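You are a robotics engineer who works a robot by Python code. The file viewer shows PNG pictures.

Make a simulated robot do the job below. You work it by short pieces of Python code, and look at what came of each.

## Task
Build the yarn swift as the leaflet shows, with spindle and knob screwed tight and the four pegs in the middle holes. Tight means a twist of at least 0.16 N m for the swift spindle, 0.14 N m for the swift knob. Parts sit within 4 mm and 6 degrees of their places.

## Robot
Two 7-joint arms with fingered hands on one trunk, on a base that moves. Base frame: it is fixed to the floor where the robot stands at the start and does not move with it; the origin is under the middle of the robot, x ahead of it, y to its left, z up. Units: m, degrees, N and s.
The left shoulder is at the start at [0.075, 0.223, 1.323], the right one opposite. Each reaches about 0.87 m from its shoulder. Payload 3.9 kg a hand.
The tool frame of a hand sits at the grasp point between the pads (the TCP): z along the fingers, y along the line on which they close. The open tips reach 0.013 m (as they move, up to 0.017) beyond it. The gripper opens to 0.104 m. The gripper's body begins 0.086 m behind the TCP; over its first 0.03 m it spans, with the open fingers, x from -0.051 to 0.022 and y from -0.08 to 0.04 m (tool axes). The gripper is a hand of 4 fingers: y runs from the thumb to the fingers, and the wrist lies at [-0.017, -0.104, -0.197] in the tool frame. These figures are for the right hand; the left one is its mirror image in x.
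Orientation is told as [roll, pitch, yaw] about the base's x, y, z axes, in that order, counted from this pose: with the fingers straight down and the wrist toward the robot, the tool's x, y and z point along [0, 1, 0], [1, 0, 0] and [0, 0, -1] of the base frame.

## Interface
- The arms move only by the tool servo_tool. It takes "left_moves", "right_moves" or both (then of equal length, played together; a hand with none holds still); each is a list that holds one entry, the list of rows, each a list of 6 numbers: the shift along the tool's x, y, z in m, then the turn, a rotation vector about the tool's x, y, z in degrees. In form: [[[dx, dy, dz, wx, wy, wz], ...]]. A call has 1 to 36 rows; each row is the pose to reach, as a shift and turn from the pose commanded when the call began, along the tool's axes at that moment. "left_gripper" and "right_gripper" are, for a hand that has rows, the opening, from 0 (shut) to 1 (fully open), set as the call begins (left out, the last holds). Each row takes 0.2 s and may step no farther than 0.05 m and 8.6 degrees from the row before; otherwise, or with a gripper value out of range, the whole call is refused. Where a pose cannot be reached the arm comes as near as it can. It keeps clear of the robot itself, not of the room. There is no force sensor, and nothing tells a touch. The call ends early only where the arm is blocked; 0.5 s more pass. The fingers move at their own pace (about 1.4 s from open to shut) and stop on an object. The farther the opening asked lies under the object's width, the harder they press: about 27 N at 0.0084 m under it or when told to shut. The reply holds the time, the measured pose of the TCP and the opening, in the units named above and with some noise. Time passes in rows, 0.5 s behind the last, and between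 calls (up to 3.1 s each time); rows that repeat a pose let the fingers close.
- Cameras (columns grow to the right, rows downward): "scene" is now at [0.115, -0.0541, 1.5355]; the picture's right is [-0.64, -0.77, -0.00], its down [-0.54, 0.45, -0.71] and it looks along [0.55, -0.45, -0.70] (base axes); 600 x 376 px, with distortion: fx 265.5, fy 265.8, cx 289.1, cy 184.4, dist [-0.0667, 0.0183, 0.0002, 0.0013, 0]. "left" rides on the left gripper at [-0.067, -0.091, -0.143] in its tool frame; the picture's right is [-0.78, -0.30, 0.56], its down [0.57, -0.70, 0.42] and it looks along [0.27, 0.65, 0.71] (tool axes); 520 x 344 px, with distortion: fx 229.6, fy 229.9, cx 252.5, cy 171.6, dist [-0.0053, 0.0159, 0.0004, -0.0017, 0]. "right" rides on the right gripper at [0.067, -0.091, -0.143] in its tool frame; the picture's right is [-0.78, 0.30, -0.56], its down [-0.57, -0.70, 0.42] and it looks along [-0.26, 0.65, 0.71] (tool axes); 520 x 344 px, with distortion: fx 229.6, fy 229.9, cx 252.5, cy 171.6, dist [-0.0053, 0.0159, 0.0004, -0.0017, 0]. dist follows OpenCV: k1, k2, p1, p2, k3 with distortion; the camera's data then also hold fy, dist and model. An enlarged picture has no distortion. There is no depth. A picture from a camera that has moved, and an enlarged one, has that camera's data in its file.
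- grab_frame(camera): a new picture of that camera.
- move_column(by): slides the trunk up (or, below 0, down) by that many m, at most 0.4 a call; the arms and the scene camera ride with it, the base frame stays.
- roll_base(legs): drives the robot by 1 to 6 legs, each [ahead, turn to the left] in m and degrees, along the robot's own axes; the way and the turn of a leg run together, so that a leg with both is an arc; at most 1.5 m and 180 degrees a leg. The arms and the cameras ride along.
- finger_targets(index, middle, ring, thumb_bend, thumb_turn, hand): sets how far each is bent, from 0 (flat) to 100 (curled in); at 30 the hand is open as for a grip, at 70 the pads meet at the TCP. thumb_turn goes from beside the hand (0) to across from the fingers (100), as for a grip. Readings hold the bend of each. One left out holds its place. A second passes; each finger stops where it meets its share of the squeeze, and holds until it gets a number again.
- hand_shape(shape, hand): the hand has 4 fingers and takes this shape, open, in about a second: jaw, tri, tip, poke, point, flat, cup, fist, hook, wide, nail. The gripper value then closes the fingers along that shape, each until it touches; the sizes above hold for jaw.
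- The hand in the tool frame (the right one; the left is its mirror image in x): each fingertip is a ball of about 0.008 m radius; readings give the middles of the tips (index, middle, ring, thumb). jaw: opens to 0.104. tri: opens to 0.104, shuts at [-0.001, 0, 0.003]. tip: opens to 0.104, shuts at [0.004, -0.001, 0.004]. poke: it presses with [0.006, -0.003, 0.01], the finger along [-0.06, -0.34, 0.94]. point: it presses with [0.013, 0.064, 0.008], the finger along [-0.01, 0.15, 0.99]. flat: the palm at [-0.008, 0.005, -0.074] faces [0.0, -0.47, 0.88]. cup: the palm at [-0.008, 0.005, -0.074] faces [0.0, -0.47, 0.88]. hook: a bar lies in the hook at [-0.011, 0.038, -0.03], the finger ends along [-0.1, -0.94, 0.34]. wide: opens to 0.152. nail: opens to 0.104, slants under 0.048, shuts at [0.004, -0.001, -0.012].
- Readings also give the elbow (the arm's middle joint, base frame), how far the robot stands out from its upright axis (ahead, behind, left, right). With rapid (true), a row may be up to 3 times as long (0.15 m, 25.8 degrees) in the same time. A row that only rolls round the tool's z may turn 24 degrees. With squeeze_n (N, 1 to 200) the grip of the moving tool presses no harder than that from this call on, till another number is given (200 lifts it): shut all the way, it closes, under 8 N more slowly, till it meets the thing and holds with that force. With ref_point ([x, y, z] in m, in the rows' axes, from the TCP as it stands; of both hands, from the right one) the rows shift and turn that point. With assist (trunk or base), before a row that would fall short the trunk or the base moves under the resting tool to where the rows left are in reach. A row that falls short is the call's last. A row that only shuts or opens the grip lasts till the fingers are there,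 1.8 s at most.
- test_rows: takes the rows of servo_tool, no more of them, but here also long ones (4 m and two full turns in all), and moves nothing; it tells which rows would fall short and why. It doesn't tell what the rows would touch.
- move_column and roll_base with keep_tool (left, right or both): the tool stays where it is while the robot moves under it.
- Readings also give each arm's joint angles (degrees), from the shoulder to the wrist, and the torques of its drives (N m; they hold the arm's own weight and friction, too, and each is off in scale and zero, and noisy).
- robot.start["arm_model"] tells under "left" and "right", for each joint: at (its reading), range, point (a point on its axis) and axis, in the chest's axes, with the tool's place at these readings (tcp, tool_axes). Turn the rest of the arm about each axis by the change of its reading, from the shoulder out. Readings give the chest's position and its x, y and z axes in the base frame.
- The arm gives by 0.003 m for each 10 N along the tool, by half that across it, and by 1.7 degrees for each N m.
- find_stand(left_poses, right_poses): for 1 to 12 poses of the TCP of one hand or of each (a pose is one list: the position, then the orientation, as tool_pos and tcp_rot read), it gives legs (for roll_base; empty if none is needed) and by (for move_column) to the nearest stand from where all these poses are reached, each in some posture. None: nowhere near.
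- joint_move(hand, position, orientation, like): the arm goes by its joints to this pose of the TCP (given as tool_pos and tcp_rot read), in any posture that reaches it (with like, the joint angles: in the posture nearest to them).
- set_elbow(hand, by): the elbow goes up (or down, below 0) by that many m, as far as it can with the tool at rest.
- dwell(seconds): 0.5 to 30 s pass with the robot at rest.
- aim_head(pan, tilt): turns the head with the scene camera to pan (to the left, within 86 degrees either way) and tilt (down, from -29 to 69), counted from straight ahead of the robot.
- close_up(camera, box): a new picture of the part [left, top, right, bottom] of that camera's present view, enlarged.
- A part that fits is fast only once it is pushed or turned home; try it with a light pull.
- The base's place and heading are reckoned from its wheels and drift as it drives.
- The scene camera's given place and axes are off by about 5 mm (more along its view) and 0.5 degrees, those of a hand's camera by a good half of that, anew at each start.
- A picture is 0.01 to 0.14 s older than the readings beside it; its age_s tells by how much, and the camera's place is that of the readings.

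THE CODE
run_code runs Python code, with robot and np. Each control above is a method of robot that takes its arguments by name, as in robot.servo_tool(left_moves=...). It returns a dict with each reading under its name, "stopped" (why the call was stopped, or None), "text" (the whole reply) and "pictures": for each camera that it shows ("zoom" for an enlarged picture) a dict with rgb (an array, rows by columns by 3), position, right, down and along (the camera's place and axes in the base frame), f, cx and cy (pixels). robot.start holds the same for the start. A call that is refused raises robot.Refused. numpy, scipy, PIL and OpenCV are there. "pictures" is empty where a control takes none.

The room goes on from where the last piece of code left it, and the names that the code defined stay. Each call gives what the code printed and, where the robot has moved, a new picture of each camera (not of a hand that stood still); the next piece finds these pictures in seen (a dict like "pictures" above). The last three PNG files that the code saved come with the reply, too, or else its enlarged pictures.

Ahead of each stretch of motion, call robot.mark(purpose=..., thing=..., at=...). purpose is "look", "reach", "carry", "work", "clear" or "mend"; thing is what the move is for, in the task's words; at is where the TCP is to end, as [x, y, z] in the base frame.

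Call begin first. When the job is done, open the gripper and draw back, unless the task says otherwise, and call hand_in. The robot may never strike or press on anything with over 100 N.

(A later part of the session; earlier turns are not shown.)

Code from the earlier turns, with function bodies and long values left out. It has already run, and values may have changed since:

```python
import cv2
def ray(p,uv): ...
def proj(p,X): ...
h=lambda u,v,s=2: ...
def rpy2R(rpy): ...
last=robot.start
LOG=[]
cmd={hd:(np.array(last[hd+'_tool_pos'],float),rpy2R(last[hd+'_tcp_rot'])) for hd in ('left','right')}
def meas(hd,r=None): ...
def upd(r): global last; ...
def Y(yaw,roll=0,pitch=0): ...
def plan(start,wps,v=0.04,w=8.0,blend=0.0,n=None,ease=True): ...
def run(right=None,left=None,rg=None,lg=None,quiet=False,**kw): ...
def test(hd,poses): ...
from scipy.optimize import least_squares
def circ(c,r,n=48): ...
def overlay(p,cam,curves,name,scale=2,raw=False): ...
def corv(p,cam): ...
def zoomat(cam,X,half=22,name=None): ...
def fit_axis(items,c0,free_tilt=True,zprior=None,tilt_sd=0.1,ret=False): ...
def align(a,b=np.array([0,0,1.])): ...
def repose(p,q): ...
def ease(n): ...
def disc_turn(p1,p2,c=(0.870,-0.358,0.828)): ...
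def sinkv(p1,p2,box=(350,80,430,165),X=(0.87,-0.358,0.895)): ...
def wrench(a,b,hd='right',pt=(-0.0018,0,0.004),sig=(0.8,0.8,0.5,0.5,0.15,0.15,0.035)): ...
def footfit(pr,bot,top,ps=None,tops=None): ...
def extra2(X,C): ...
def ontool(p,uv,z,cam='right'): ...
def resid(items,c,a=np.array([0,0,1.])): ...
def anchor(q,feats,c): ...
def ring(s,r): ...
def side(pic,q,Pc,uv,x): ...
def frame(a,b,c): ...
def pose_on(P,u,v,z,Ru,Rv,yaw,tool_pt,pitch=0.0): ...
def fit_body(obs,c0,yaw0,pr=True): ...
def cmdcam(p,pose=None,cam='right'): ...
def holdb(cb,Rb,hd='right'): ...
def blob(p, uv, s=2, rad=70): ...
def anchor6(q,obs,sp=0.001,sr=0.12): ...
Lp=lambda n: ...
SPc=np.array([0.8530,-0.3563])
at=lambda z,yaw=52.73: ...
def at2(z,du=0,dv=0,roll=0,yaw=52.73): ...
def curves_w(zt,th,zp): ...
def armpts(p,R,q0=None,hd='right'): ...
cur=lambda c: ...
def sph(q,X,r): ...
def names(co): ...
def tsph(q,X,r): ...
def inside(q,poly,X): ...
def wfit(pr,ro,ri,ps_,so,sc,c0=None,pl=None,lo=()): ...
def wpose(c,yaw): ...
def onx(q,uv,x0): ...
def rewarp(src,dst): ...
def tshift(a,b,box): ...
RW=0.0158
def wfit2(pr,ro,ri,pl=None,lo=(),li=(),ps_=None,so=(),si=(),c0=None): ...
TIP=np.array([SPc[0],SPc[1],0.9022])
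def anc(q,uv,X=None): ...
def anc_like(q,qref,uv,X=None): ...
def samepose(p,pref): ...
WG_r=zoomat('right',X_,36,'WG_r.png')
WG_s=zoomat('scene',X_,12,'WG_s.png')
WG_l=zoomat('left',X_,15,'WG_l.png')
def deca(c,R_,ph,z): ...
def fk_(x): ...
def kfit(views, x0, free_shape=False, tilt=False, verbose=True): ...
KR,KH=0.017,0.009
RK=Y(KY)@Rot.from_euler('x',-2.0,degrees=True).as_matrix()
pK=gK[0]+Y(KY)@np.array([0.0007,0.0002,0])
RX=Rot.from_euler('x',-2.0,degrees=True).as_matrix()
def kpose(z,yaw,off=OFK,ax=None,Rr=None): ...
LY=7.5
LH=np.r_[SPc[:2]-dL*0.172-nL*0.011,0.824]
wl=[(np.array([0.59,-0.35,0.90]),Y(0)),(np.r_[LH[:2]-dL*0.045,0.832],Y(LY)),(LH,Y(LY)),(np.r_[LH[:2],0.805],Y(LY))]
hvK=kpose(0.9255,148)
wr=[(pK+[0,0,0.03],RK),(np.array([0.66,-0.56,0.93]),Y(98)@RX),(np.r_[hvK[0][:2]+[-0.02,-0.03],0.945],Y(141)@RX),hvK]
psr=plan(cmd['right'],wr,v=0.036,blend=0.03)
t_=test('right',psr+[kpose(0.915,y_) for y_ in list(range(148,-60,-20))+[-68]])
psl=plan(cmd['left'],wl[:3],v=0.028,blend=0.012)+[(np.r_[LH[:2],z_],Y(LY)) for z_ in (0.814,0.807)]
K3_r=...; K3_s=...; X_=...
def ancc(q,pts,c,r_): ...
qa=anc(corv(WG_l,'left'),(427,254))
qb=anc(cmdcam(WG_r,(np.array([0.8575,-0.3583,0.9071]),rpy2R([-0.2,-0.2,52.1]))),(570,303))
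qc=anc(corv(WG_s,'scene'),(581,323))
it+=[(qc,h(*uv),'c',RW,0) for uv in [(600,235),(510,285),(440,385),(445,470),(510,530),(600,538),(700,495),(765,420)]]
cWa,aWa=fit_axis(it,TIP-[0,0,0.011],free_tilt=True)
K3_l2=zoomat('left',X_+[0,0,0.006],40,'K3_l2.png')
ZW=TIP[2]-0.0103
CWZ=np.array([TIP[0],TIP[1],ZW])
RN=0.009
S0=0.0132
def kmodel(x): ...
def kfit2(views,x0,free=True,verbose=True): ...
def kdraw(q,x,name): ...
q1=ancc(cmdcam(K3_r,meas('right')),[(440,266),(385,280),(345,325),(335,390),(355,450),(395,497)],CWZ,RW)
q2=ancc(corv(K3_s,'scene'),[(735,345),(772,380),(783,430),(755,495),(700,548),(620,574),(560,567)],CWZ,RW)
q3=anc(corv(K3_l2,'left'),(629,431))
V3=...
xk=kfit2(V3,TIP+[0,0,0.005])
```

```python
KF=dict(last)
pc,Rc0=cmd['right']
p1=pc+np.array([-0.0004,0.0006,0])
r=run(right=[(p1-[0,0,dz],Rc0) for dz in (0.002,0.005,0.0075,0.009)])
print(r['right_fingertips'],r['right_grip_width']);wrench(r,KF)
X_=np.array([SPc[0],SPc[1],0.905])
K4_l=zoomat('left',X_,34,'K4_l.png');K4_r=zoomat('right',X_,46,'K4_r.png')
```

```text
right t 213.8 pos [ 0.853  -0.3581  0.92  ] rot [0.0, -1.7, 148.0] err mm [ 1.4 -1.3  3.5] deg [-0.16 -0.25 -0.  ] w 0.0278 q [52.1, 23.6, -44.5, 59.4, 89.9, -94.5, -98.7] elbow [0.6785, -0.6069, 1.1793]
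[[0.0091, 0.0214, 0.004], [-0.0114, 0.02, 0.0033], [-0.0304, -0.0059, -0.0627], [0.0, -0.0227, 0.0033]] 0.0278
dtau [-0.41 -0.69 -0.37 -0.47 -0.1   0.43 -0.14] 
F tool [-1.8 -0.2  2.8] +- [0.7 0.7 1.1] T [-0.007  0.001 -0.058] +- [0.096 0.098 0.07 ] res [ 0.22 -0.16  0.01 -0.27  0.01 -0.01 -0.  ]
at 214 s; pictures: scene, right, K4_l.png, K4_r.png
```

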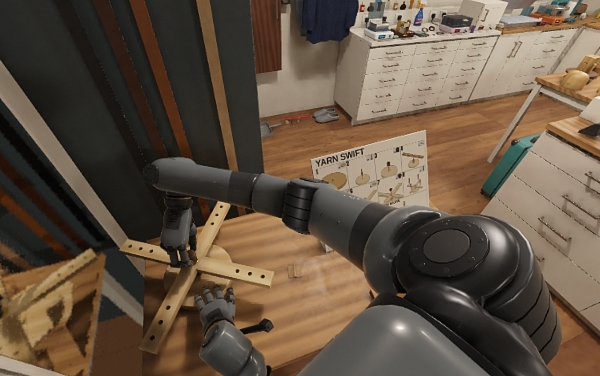

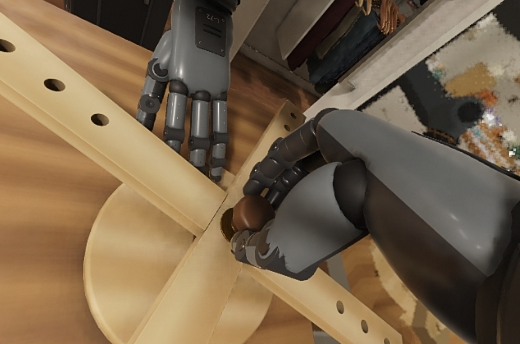

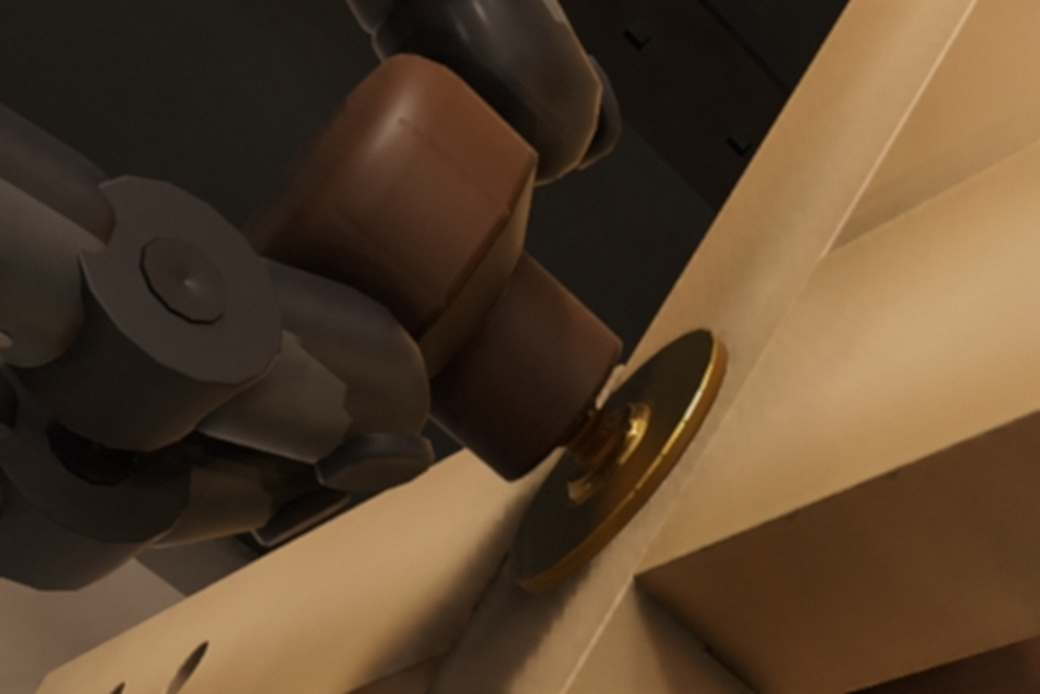

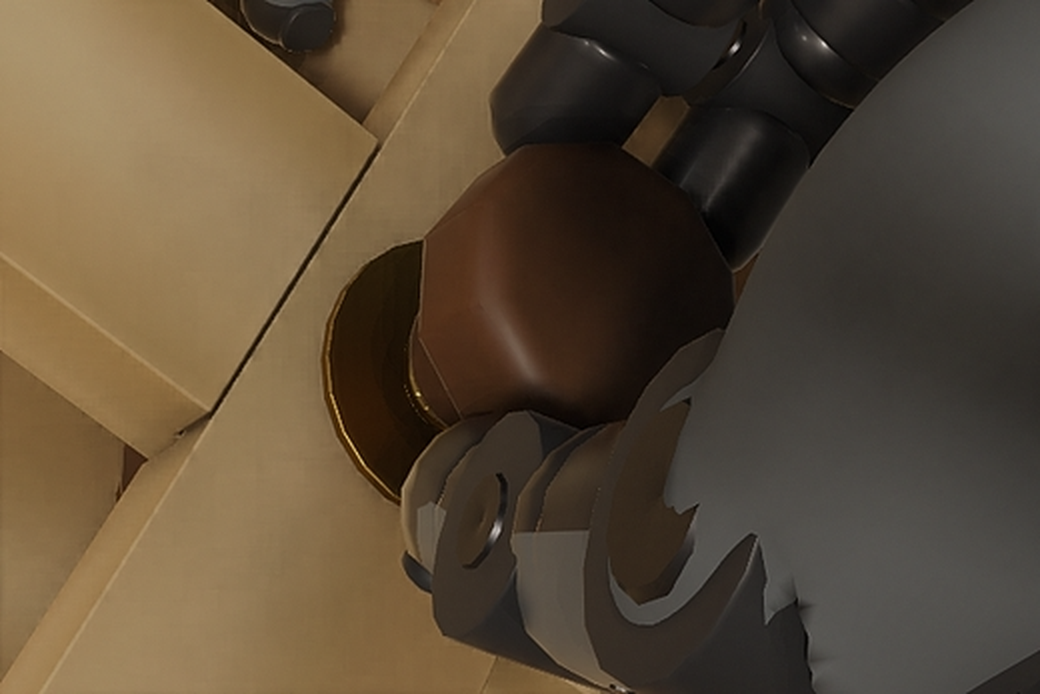

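```python
def lcam(p):
    return ancc(corv(p,'left'),p['_w'],CWZ,RW)
Q3=q3
def lq(p):
    # the left hand stands still: reuse the anchored pose
    return repose(p,Q3)
q3=lq(K4_l)
q1=ancc(cmdcam(K4_r,meas('right')),[(410,242),(365,265),(335,315),(328,380),(348,440),(385,487)],CWZ,RW)
RN,S0=0.0089,0.0154
V4=[dict(q=q1,t=[(525,145),(610,142),(700,200),(735,280)],b=[(423,240),(419,335)],n=[(411,345),(414,380),(435,415)]),
    dict(q=q3,b=[(537,157),(510,217),(443,305)],e=[(535,260),(575,297),(612,333),(437,420),(470,447),(503,474)],n=[(605,378),(580,415),(550,452)])]
xk4=kfit2(V4,TIP-[0,0,0.003],free=False)
kdraw(q3,xk4,'o3.png')
```

```text
anchor [-0.01  1.15] [0.5 0.3 0.5 0.4 0.2 0.4]
bottom rel tip mm [ 0.66  0.69 -5.56] +- [0.28 0.13 0.14] tilt [-1.28 -1.53] +- [0.89 0.71] phase 21.7 rn,s0 [0.0089 0.0154] 
res [-1.   0.9 -2.7  1.8 -9.  -1.1 -2.2  2.4 -0.3 -0.6 -2.   0.6  0.1 -0.4 -2.  -1.4 -2.1 -2.1  0.4 -1.5  1.8  0.6  0.9  0.8 -0.1 -0.6 -1.1  0.2  0.2
  1.6 -0.   0. ]
at 214 s; pictures: o3.png
```

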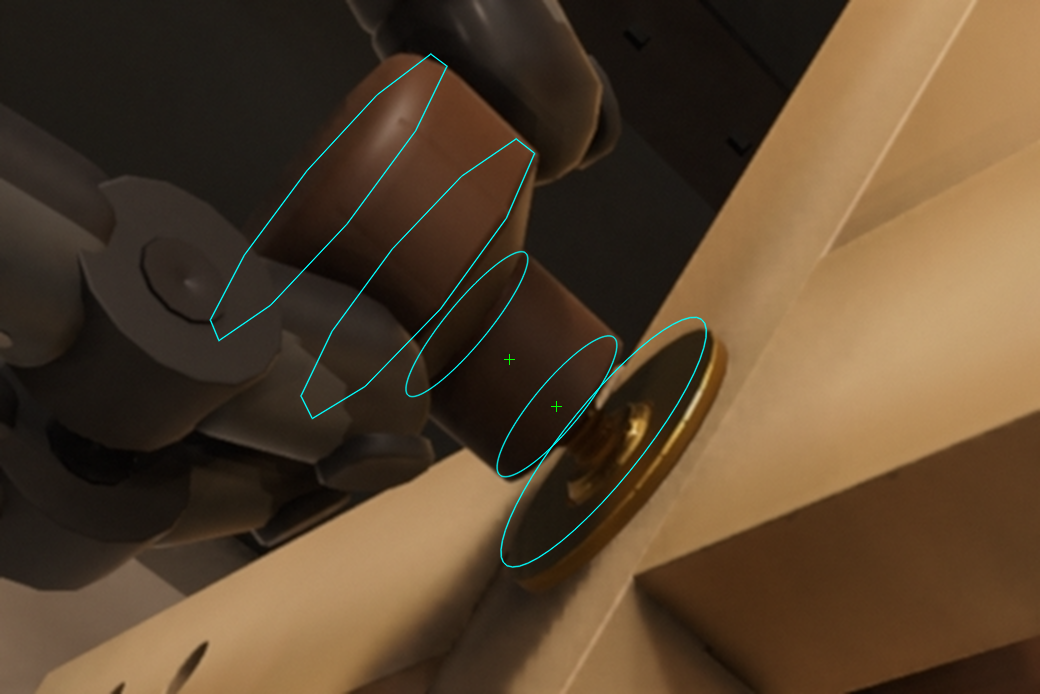

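```python
q3=ancc(corv(K4_l,'left'),[(700,330),(713,345),(708,375),(688,415),(640,478),(590,533),(535,578),(518,575),(516,545),(535,503),(660,350)],CWZ,RW)
V4[1]['q']=q3;V4[1]['n']=[(607,380),(582,417),(552,452),(520,478)]
xk4=kfit2(V4,TIP-[0,0,0.003],free=False)
kdraw(q3,xk4,'o3.png')
```

```text
anchor [ 2.34 -0.15] [0.2 1.4 0.2 0.6 0.8 0.7 1.5 1.1 1.  0.8 0.8]
bottom rel tip mm [ 0.58  0.32 -4.71] +- [0.23 0.11 0.11] tilt [-0.62 -1.1 ] +- [0.61 0.44] phase 22.4 rn,s0 [0.0089 0.0154] 
res [ 0.6  0.1 -1.2  0.6 -7.6 -2.4 -0.7  1.3  1.  -1.2 -0.4  0.6  0.5  0.5 -0.8  0.4 -1.6 -0.7 -0.3 -0.2  0.8  0.1  0.5  0.3  0.2 -0.3 -0.9 -0.6 -0.4
  0.3  0.9  0.   0. ]
at 214 s; pictures: o3.png
```

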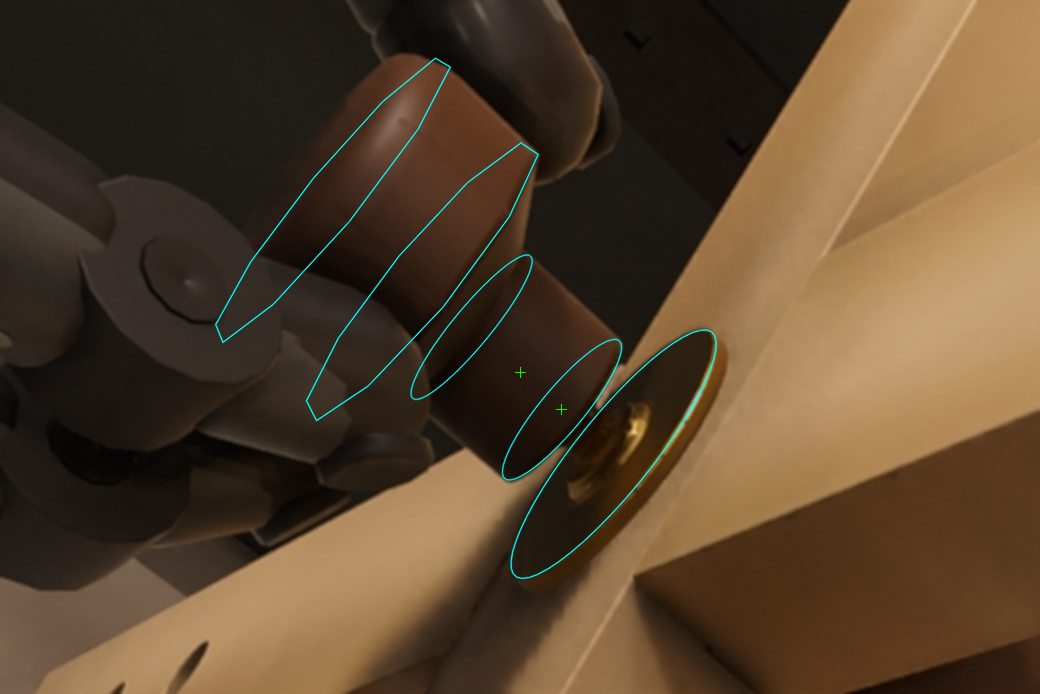

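```python
OFK=(-0.0015,0.0006); AXK=SPc[:2]-np.array([0.0009,-0.0005])
def kstroke(z1,y0=148,y1=-68,n=13,sq=10,g=0.2,holdrow=True):
    z0=cmd['right'][0][2]
    ps=([cmd['right']] if holdrow else [])+[kpose(z0+(z1-z0)*min(1,0.3+0.7*s),y0+(y1-y0)*s,OFK,AXK) for s in ease(n)]
    return run(right=ps,rg=g,rapid=True,squeeze_n=sq)
def kback(z1,y0=-68,y1=148,n=12,g=0.40):
    z0=cmd['right'][0][2]
    ps=[cmd['right']]+[kpose(z0+(z1-z0)*s,y0+(y1-y0)*s,OFK,AXK) for s in ease(n)]
    return run(right=ps,rg=g,rapid=True)
print(np.round(np.diff(np.r_[0,ease(13)])*216,1),np.round(np.diff(np.r_[0,ease(12)])*216,1),cmd['right'][0],kpose(0.9165,148,OFK,AXK)[0])
robot.mark(purpose='work',thing='swift knob',at=[float(x) for x in kpose(0.9115,-68,OFK,AXK)[0]])
r=kstroke(0.9148,n=14,sq=8,g=0.235,holdrow=False); S1r=dict(r)
print(r['right_fingertips'],r['right_joint torques'],r['left_tool_pos'],r['left_joint torques'])
K5_l=zoomat('left',X_,34,'K5_l.png');K5_r=zoomat('right',X_,46,'K5_r.png')
```

```text
[ 9.2 18.5 18.5 18.5 18.5 18.5 18.5 18.5 18.5 18.5 18.5 14.8  7.4] [10.1 20.2 20.2 20.2 20.2 20.2 20.2 20.2 20.2 20.2 16.1  8.1] [ 0.8516 -0.3568  0.9165] [ 0.8518 -0.3574  0.9165]
right t 217.1 pos [ 0.8526 -0.3555  0.9178] rot [0.5, -2.0, -67.8] err mm [-0.7 -0.8  3. ] deg [ 0.19 -0.46  0.22] w 0.0284 q [34.5, -1.4, -40.4, 66.8, -10.8, -114.8, 121.7] elbow [0.5795, -0.5257, 1.0945]
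[[0.0091, 0.0192, 0.0035], [-0.0107, 0.0203, 0.0036], [-0.0305, -0.0042, -0.064], [0.0, -0.0217, 0.0016]] [13.71, -2.99, 2.25, 5.68, -1.12, 0.1, 0.2] [0.683, -0.39, 0.8094] [2.88, -4.67, 0.46, 5.63, 0.19, -0.31, 0.02]
at 217 s; pictures: scene, right, K5_l.png, K5_r.png
```

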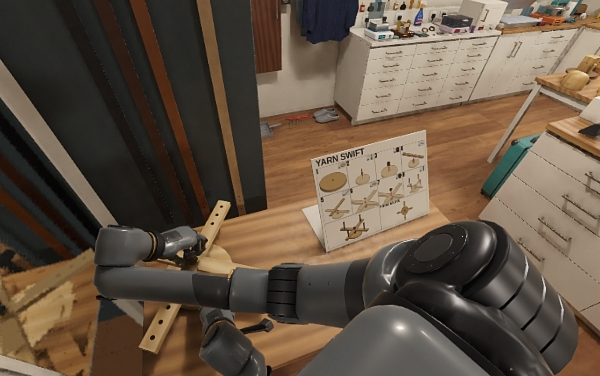

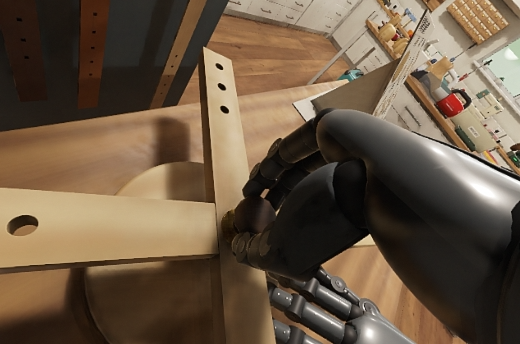

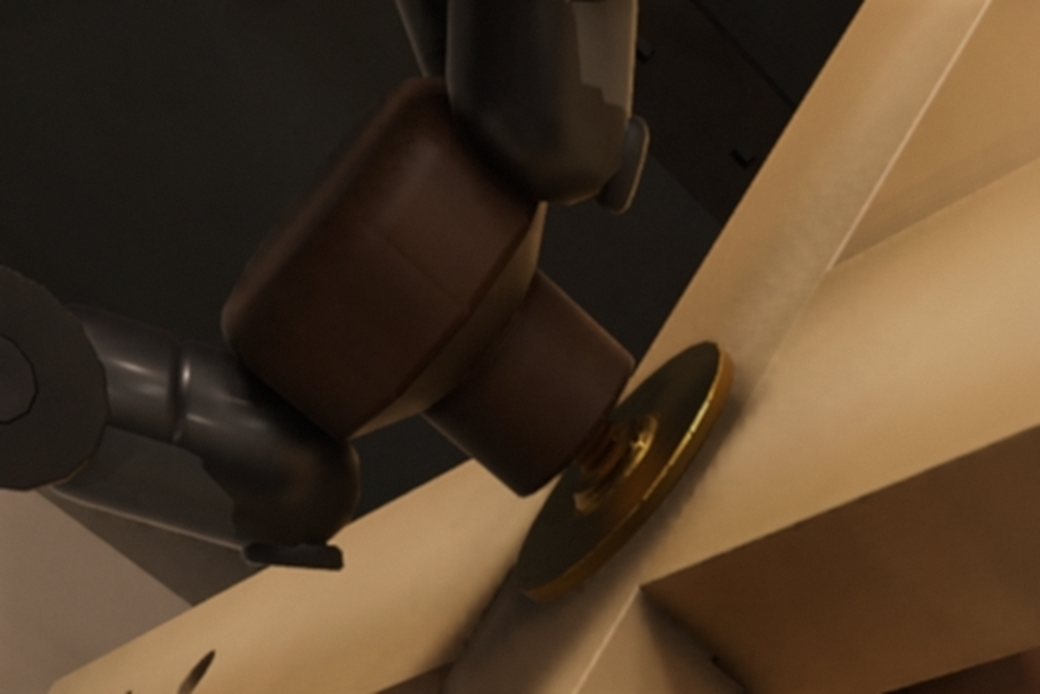

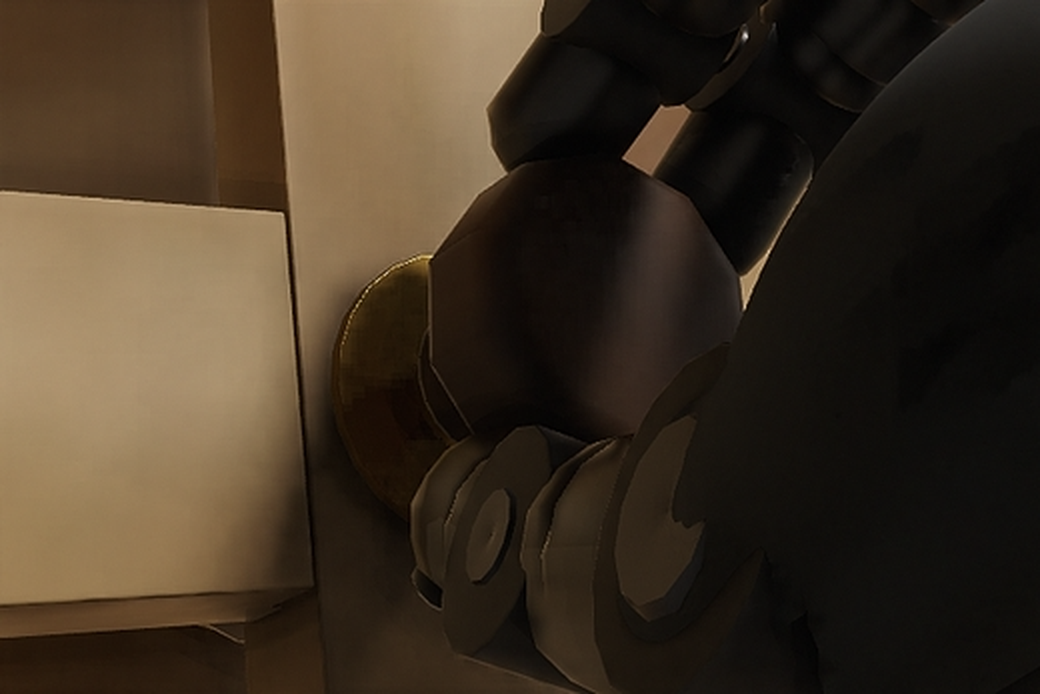

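```python
Q4=q3
def gap(p,verbose=True,draw=None):
    # anchor on the washer (edge search along the rim), then find the neck's bottom edge
    a4=K4_l['rgb']; Ks=np.array([[p['f'],0,p['cx']],[0,p['f'],p['cy']],[0,0,1]]);Kd=np.array([[K4_l['f'],0,K4_l['cx']],[0,K4_l['f'],K4_l['cy']],[0,0,1]])
    b=cv2.warpPerspective(p['rgb'],Kd@np.linalg.inv(Ks),a4.shape[1::-1],flags=cv2.INTER_CUBIC)
    sw=tshift(a4,b,(600,400,800,640))[:2]/2
    g=cv2.GaussianBlur(b.astype(np.float32),(0,0),0.8)
    def edge(P0,n,w=14):
        ks=np.arange(-w,w,0.25);t=np.array([-n[1],n[0]]);Pp=(P0+ks[:,None,None]*n+np.arange(-2,3)[None,:,None]*t).astype(np.float32)
        v_=cv2.remap(g,Pp[...,0],Pp[...,1],cv2.INTER_LINEAR).mean(1); return ks,v_
    u0=proj(Q4,xk4[:3]);u1=proj(Q4,xk4[:3]-[0,0,0.001]);ax=(u1-u0)
    if draw:
        im=cv2.warpAffine(b,np.float32([[1,0,-sw[0]],[0,1,-sw[1]]]),a4.shape[1::-1]); pp=dict(Q4);pp['rgb']=im
        cs=[circ(CWZ,RW)]+[circ(np.r_[TIP[:2],TIP[2]-0.001*k],RN)[[*range(0,49)]] for k in draw[1]]
        overlay(pp,'left',cs,draw[0],raw=True)
    return b,sw,ax
def corner_gap(p,uvR,uvL):
    # neck's two bottom corners (2x px in p) -> depth under the tip
    b,sw,ax=gap(p); out=[]
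    for uv,ref in ((uvR,(621,343)),(uvL,(512,481))):
        u=(np.array(h(*uv))-[p['cx'],p['cy']])/p['f']*K4_l['f']+[K4_l['cx'],K4_l['cy']]-sw-np.array(h(*ref)); out.append((u@ax/(ax@ax),(u[0]*ax[1]-u[1]*ax[0])/(ax@ax)))
    out=np.array(out); print('washer shift',sw*2,'sunk since K4',np.round(out[:,0],2),'side',np.round(out[:,1],2),'depth',round(4.71+out[:,0].mean(),2))
corner_gap(K5_l,(634,362),(524,496))
```

```text
washer shift [16.24 15.63] sunk since K4 [0.75 0.46] side [-0.01  0.19] depth 5.31
at 217 s; pictures: none, as the robot has not moved
```

```python
t_=test('right',[kpose(0.916,y_,OFK,AXK) for y_ in list(range(-60,157,24))]+[kpose(0.912,y_,OFK,AXK) for y_ in list(range(156,-61,-24))])
zk=0.9160; y_end=-68
for i_ in range(3):
    yb=y_end+216
    r=kback(zk,y0=y_end,y1=yb); 
    if r['stopped']: break
    y_end=-60 if i_==0 else -60
    r=kstroke(zk-0.0011,y0=yb,y1=y_end,n=13,sq=10,g=0.2)
    print(r['right_fingertips'],r['right_joint torques'])
    if r['stopped']: break
    zk-=0.0006
K6_l=zoomat('left',X_,34,'K6_l.png');K6_r=zoomat('right',X_,46,'K6_r.png')
```

```text
right hand would fall short: row 9, 10, 11, 12, 13, 14, 15, 16, 17, 18, 19, 20 (row 9: the arm would meet the robot's body; short by 0.001 m and 150.0 degrees; another posture of the arm reaches the last pose; with assist the robot looks for a place from which the rows are in reach)
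right fingertips at the last pose, as now bent (base frame): [[0.872, -0.368, 0.909], [0.855, -0.378, 0.91], [0.825, -0.365, 0.976], [0.842, -0.337, 0.91]]
right t 221.0 pos [ 0.853  -0.358   0.9173] rot [-0.1, -2.0, 148.0] err mm [ 1.2 -0.6  1.3] deg [ 0.08 -0.05 -0.  ] w 0.0416 q [59.9, 29.4, -61.6, 59.0, 106.6, -86.1, -100.4] elbow [0.6958, -0.6182, 1.2148]
right t 224.9 pos [ 0.8529 -0.3548  0.9157] rot [0.1, -1.9, -60.0] err mm [-0.2 -0.3  0.8] deg [ 0.14 -0.04  0.  ] w 0.0268 q [33.1, 2.4, -44.3, 72.0, -9.2, -112.6, 116.8] elbow [0.5813, -0.5476, 1.0869]
[[0.0091, 0.0194, 0.0044], [-0.0111, 0.0205, 0.0036], [-0.0299, -0.0057, -0.0641], [-0.001, -0.0234, 0.0027]] [13.98, -3.33, 2.75, 5.95, -1.11, -0.2, 0.04]
right t 229.1 pos [ 0.8525 -0.357   0.9157] rot [0.0, -2.0, 156.0] err mm [0.5 0.4 0.3] deg [0. 0. 0.] w 0.0419 q [62.6, 25.7, -63.9, 53.0, 107.0, -90.4, -108.4] elbow [0.697, -0.5942, 1.2205]
right t 232.9 pos [ 0.8528 -0.3556  0.9166] rot [0.5, -2.1, -60.3] err mm [-0.3 -1.1  2.3] deg [ 0.16 -0.48 -0.28] w 0.0265 q [33.4, 3.4, -45.6, 72.4, -7.7, -112.7, 118.3] elbow [0.582, -0.5495, 1.0872]
[[0.0088, 0.0206, 0.0035], [-0.0108, 0.0198, 0.0033], [-0.0291, -0.0038, -0.0637], [-0.0007, -0.0234, 0.0022]] [15.35, -2.59, 4.13, 6.31, -1.69, 0.41, 0.26]
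right t 236.8 pos [ 0.8526 -0.3573  0.9146] rot [-0.3, -2.0, 156.1] err mm [ 0.6  0.1 -0.2] deg [ 0.27 -0.12  0.09] w 0.0423 q [63.0, 26.0, -64.7, 53.0, 107.9, -89.9, -108.8] elbow [0.6993, -0.5933, 1.2203]
right t 241.0 pos [ 0.8529 -0.3545  0.915 ] rot [0.5, -2.1, -60.1] err mm [-0.2  0.   1.3] deg [ 0.16 -0.48 -0.08] w 0.0256 q [34.9, 5.2, -48.1, 73.0, -3.7, -113.0, 120.4] elbow [0.5933, -0.5569, 1.0936]
[[0.009, 0.0198, 0.0043], [-0.0107, 0.0212, 0.0043], [-0.0299, -0.0043, -0.0646], [-0.0011, -0.0223, 0.0037]] [15.5, -1.64, 3.64, 5.62, -1.67, 0.76, 0.27]
at 241 s; pictures: scene, right, K6_l.png, K6_r.png
```

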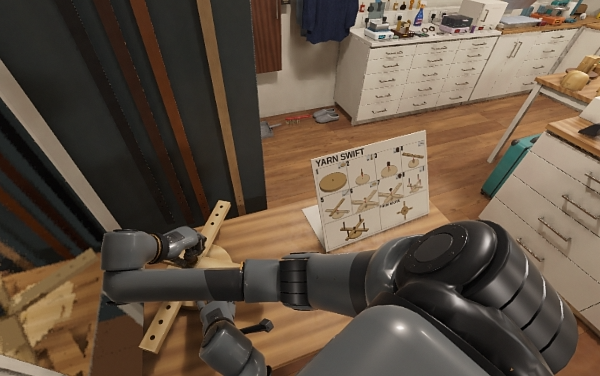

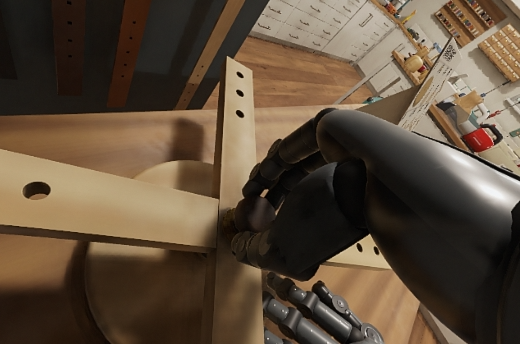

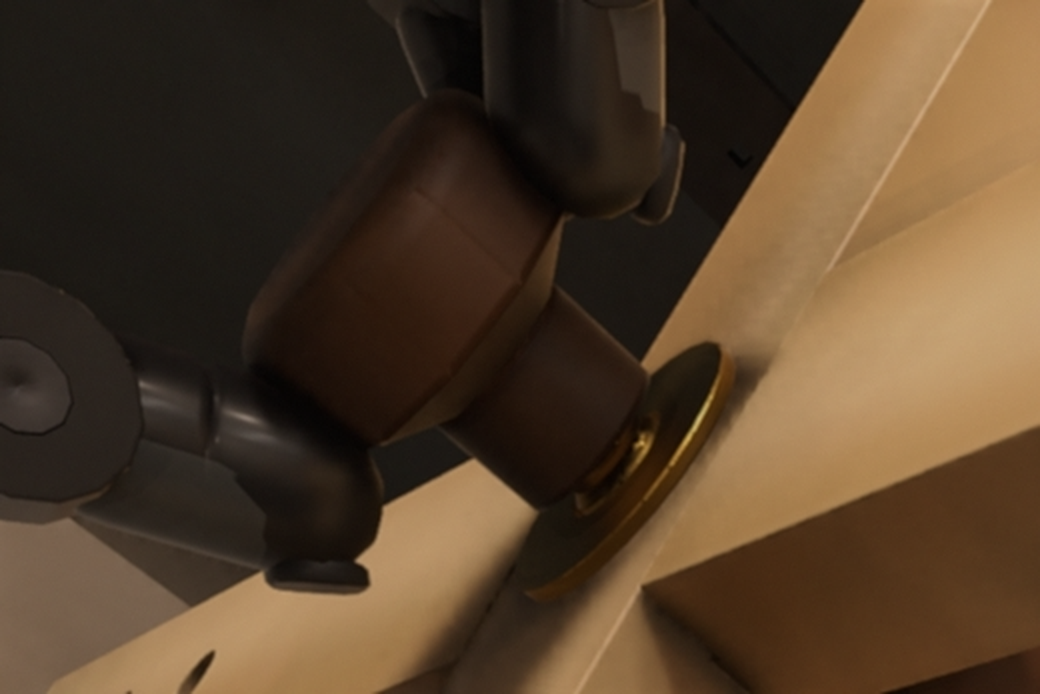

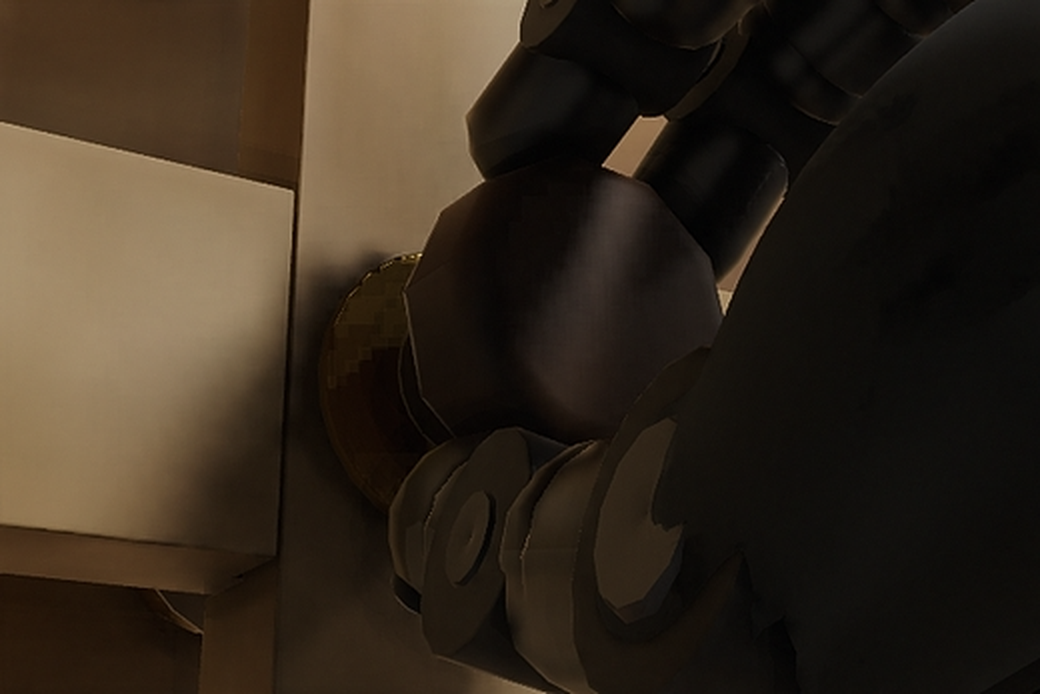

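```python
corner_gap(K6_l,(648,378),(538,510))
K6_l2=zoomat('left',np.array([SPc[0],SPc[1],0.894]),16,'K6_l2.png')
gap(K6_l,draw=('o1.png',[7.1]))
for L in LOG[-8:]: print(L['time_s'],L['right_tcp_rot'],L['right_joint torques'],L['right_grip_width'])
```

```text
washer shift [17.89 14.01] sunk since K4 [2.51 2.11] side [-0.42 -0.1 ] depth 7.02
213.8 [0.0, -1.7, 148.0] [17.48, 3.17, 5.44, 4.3, 0.01, 0.4, -0.02] 0.0278
217.1 [0.5, -2.0, -67.8] [13.71, -2.99, 2.25, 5.68, -1.12, 0.1, 0.2] 0.0284
221.0 [-0.1, -2.0, 148.0] [19.07, 3.46, 6.24, 2.44, 0.07, -0.17, 0.1] 0.0416
224.9 [0.1, -1.9, -60.0] [13.98, -3.33, 2.75, 5.95, -1.11, -0.2, 0.04] 0.0268
229.1 [0.0, -2.0, 156.0] [18.76, 4.2, 6.0, 2.74, -0.02, -0.12, 0.08] 0.0419
232.9 [0.5, -2.1, -60.3] [15.35, -2.59, 4.13, 6.31, -1.69, 0.41, 0.26] 0.0265
236.8 [-0.3, -2.0, 156.1] [19.64, 4.4, 5.95, 2.27, 0.0, -0.33, 0.12] 0.0423
241.0 [0.5, -2.1, -60.1] [15.5, -1.64, 3.64, 5.62, -1.67, 0.76, 0.27] 0.0256
at 241 s; pictures: K6_l2.png, o1.png
```

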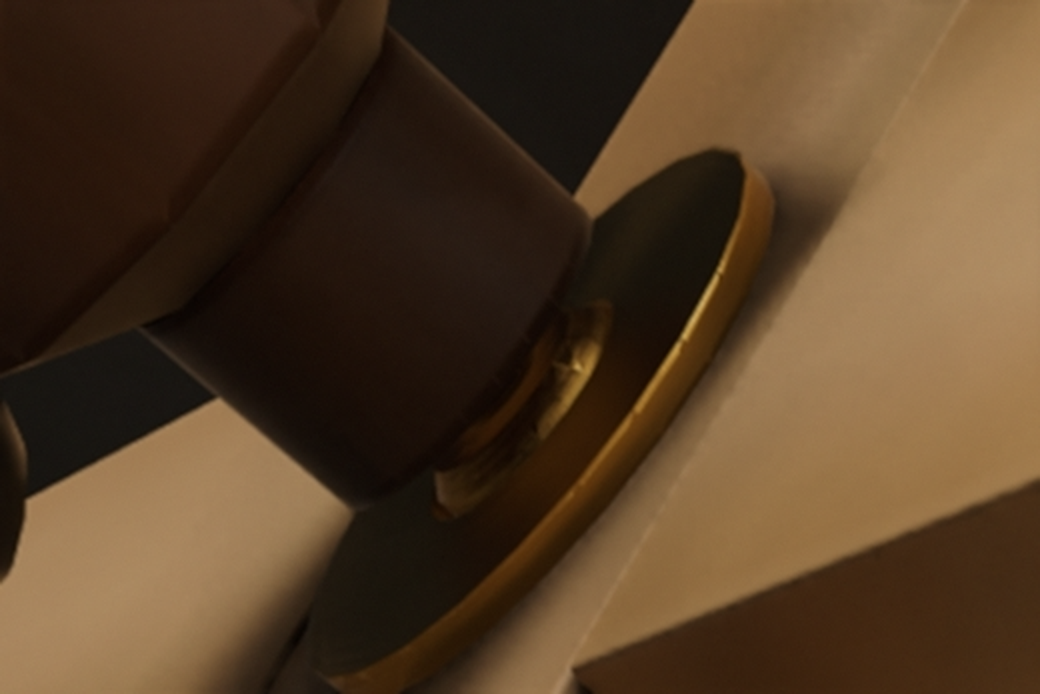

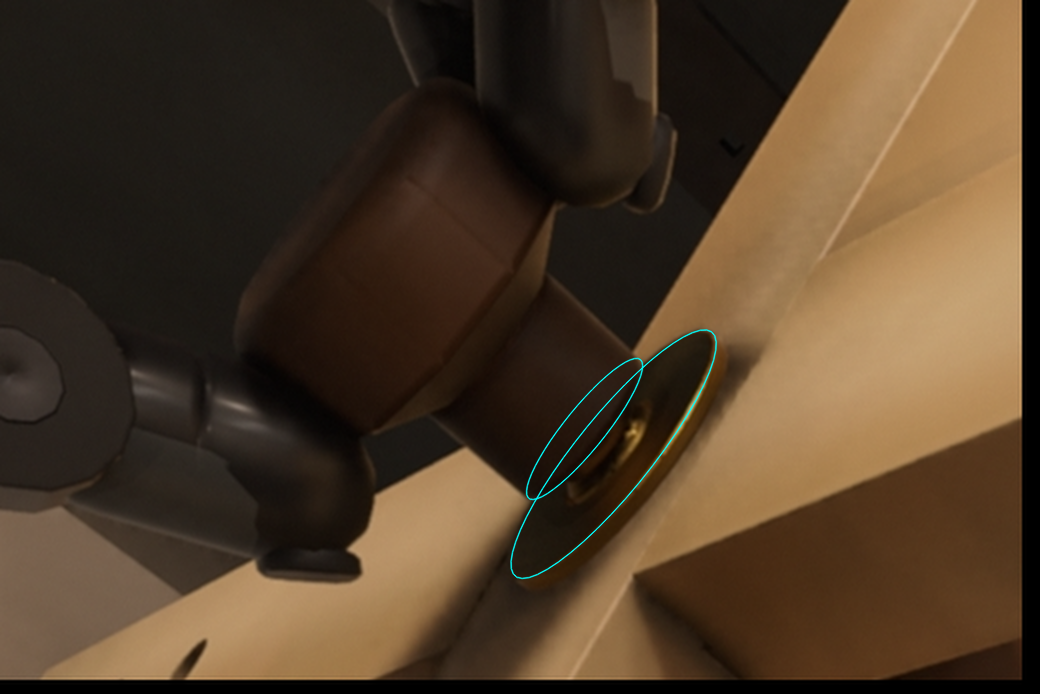

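```python
for i_ in range(2):
    r=kback(zk,y0=-60,y1=156,n=11)
    if r['stopped']: break
    r=kstroke(zk-0.0008,y0=156,y1=-60,n=12,sq=10,g=0.2)
    print(r['right_fingertips'],r['right_joint torques'])
    if r['stopped']: break
    zk-=0.0006
K7_l=zoomat('left',X_,34,'K7_l.png');K7_l2=zoomat('left',np.array([SPc[0],SPc[1],0.894]),16,'K7_l2.png');K7_r=zoomat('right',X_,46,'K7_r.png')
```

```text
right t 244.9 pos [ 0.8519 -0.3584  0.915 ] rot [-0.1, -2.0, 156.0] err mm [-0.1 -1.   0.8] deg [ 0.09 -0.04 -0.  ] w 0.0419 q [63.8, 26.2, -66.5, 52.8, 109.4, -89.2, -108.9] elbow [0.7026, -0.5925, 1.2257]
right t 248.9 pos [ 0.8521 -0.355   0.9157] rot [0.3, -2.0, -60.2] err mm [-1.  -0.5  2.3] deg [ 0.15 -0.26 -0.19] w 0.0263 q [35.7, 6.2, -49.3, 73.4, -1.7, -113.4, 121.4] elbow [0.5955, -0.5585, 1.0969]
[[0.0077, 0.02, 0.0039], [-0.0109, 0.021, 0.0042], [-0.0287, -0.0055, -0.0642], [-0.0006, -0.0228, 0.0015]] [15.23, -2.77, 3.77, 5.96, -1.3, -0.05, 0.12]
right t 252.8 pos [ 0.8543 -0.359   0.915 ] rot [-0.1, -1.9, 156.1] err mm [ 2.3 -1.6  1.4] deg [ 0.05 -0.13  0.1 ] w 0.0421 q [64.1, 26.1, -66.9, 52.5, 109.8, -89.0, -109.1] elbow [0.7046, -0.5903, 1.227]
right t 256.7 pos [ 0.8531 -0.3547  0.9133] rot [0.6, -2.2, -59.8] err mm [ 0.  -0.2  0.5] deg [ 0.13 -0.62  0.22] w 0.0281 q [35.5, 6.4, -49.7, 73.5, -1.8, -112.9, 121.5] elbow [0.5951, -0.5598, 1.0969]
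[[0.0084, 0.0196, 0.0033], [-0.0109, 0.0197, 0.0035], [-0.0295, -0.0042, -0.0637], [-0.0012, -0.0218, 0.0021]] [16.05, -2.19, 3.83, 5.91, -1.74, 0.3, 0.24]
at 257 s; pictures: scene, K7_l.png, K7_l2.png, K7_r.png
```

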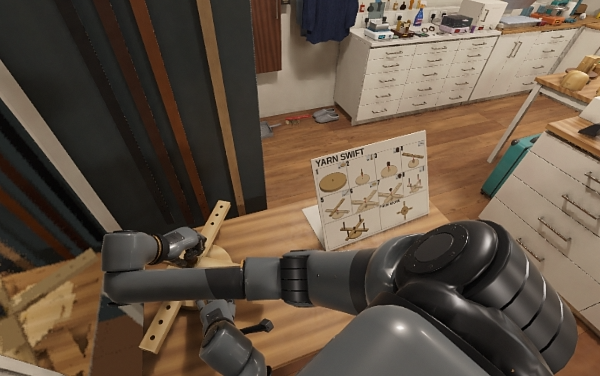

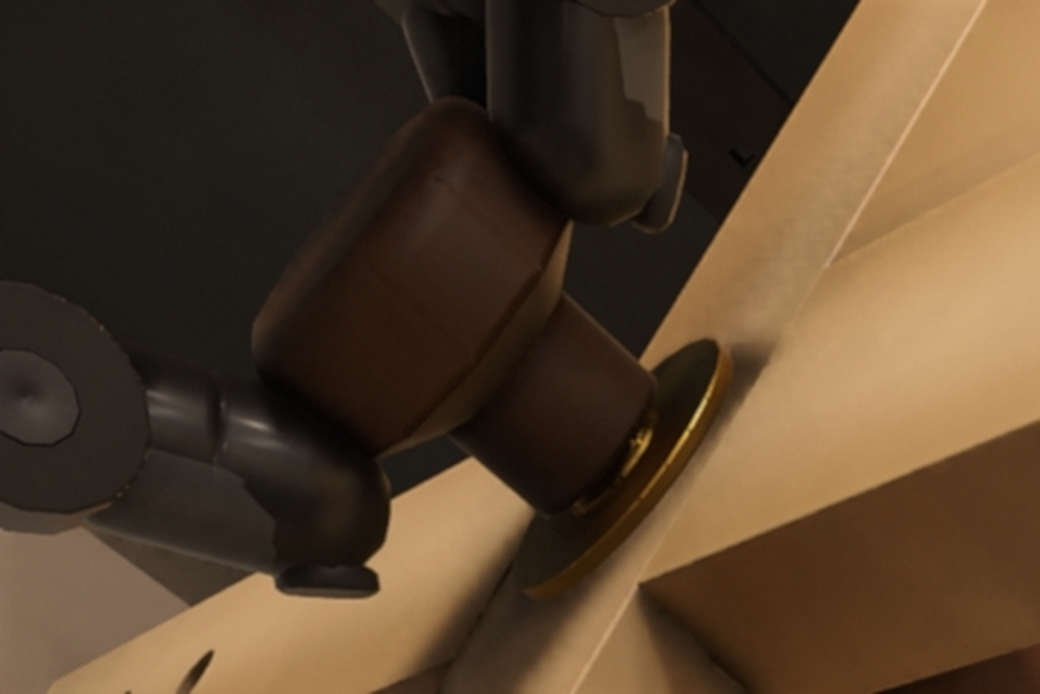

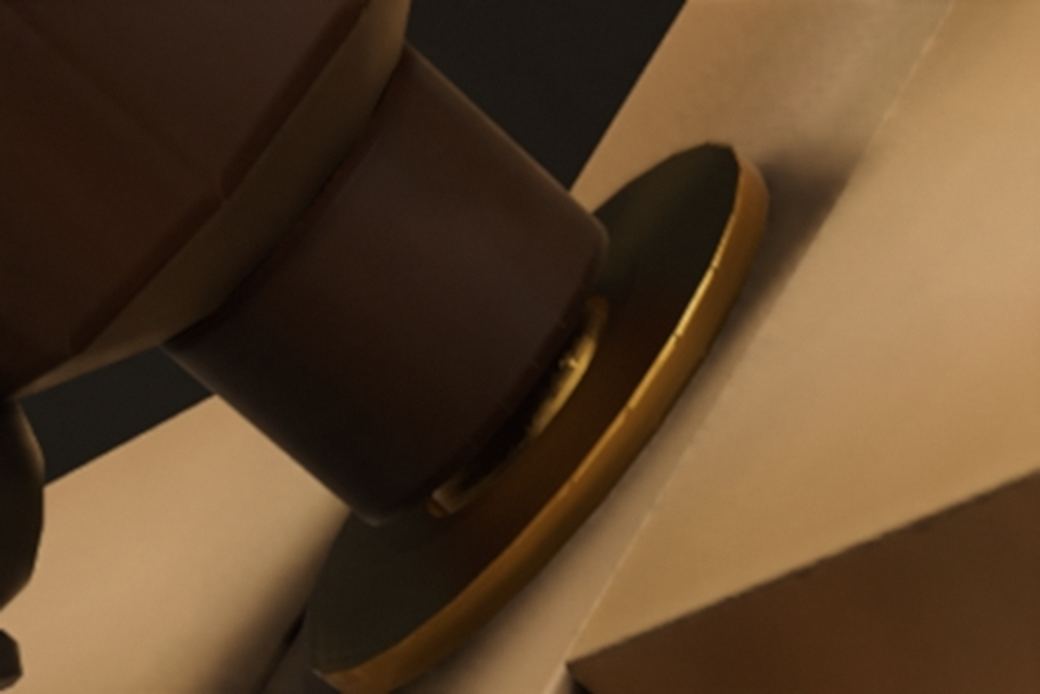

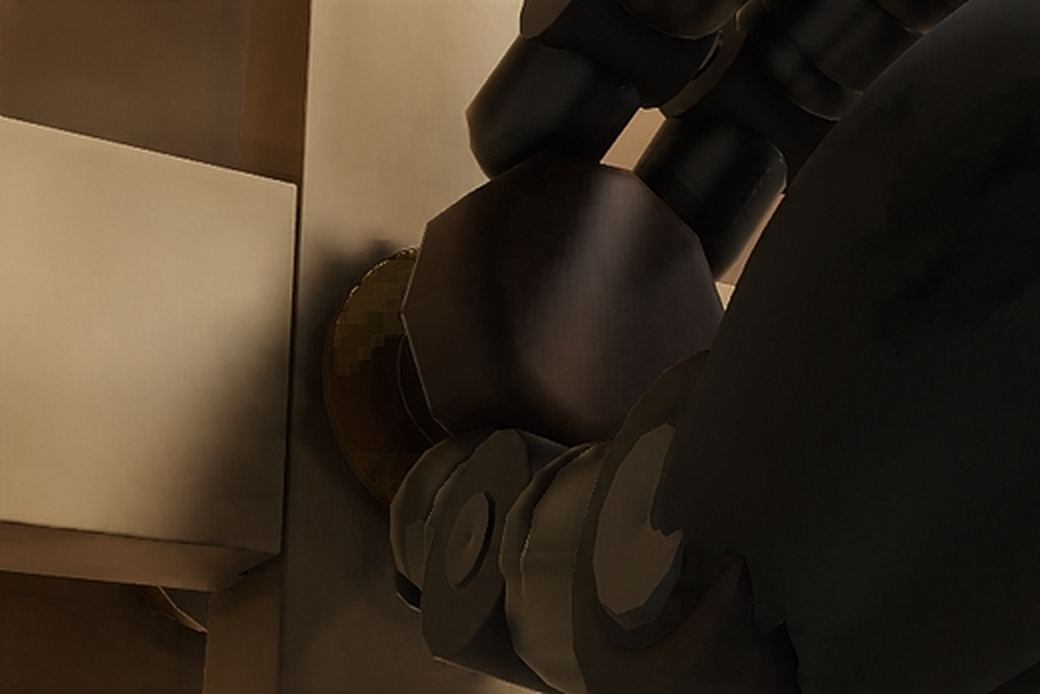

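```python
corner_gap(K7_l,(655,383),(548,515))
r=kback(zk,y0=-60,y1=156,n=11); KB=dict(r)
K8_r0=zoomat('right',X_,46,'K8_r0.png')
r=kstroke(zk-0.0004,y0=156,y1=48,n=7,sq=10,g=0.2)
print(r['right_fingertips'],r['right_joint torques'])
K8_r=zoomat('right',X_,46,'K8_r.png');K8_l2=zoomat('left',np.array([SPc[0],SPc[1],0.894]),16,'K8_l2.png')
```

```text
washer shift [9.53 5.71] sunk since K4 [3.57 3.36] side [-0.42  0.07] depth 8.17
right t 260.6 pos [ 0.8531 -0.3585  0.9143] rot [-0.3, -2.0, 155.7] err mm [ 1.1 -1.1  1.3] deg [ 0.27 -0.12 -0.31] w 0.0426 q [63.6, 26.2, -66.3, 52.7, 109.3, -89.0, -109.0] elbow [0.6997, -0.5932, 1.226]
right t 263.6 pos [ 0.8513 -0.3561  0.9115] rot [-0.2, -2.2, 47.8] err mm [ 0.7 -0.9 -1.1] deg [ 0.01 -0.28 -0.21] w 0.0286 q [35.9, 49.9, -65.0, 105.9, 29.1, -44.4, 40.5] elbow [0.6254, -0.7542, 1.174]
[[0.0091, 0.0202, 0.0028], [-0.0116, 0.0214, 0.0039], [-0.0297, -0.0045, -0.064], [-0.0002, -0.0217, 0.0022]] [13.92, 4.0, 9.44, 3.95, -1.53, 0.61, 0.08]
at 264 s; pictures: scene, right, K8_r0.png, K8_r.png, K8_l2.png
```

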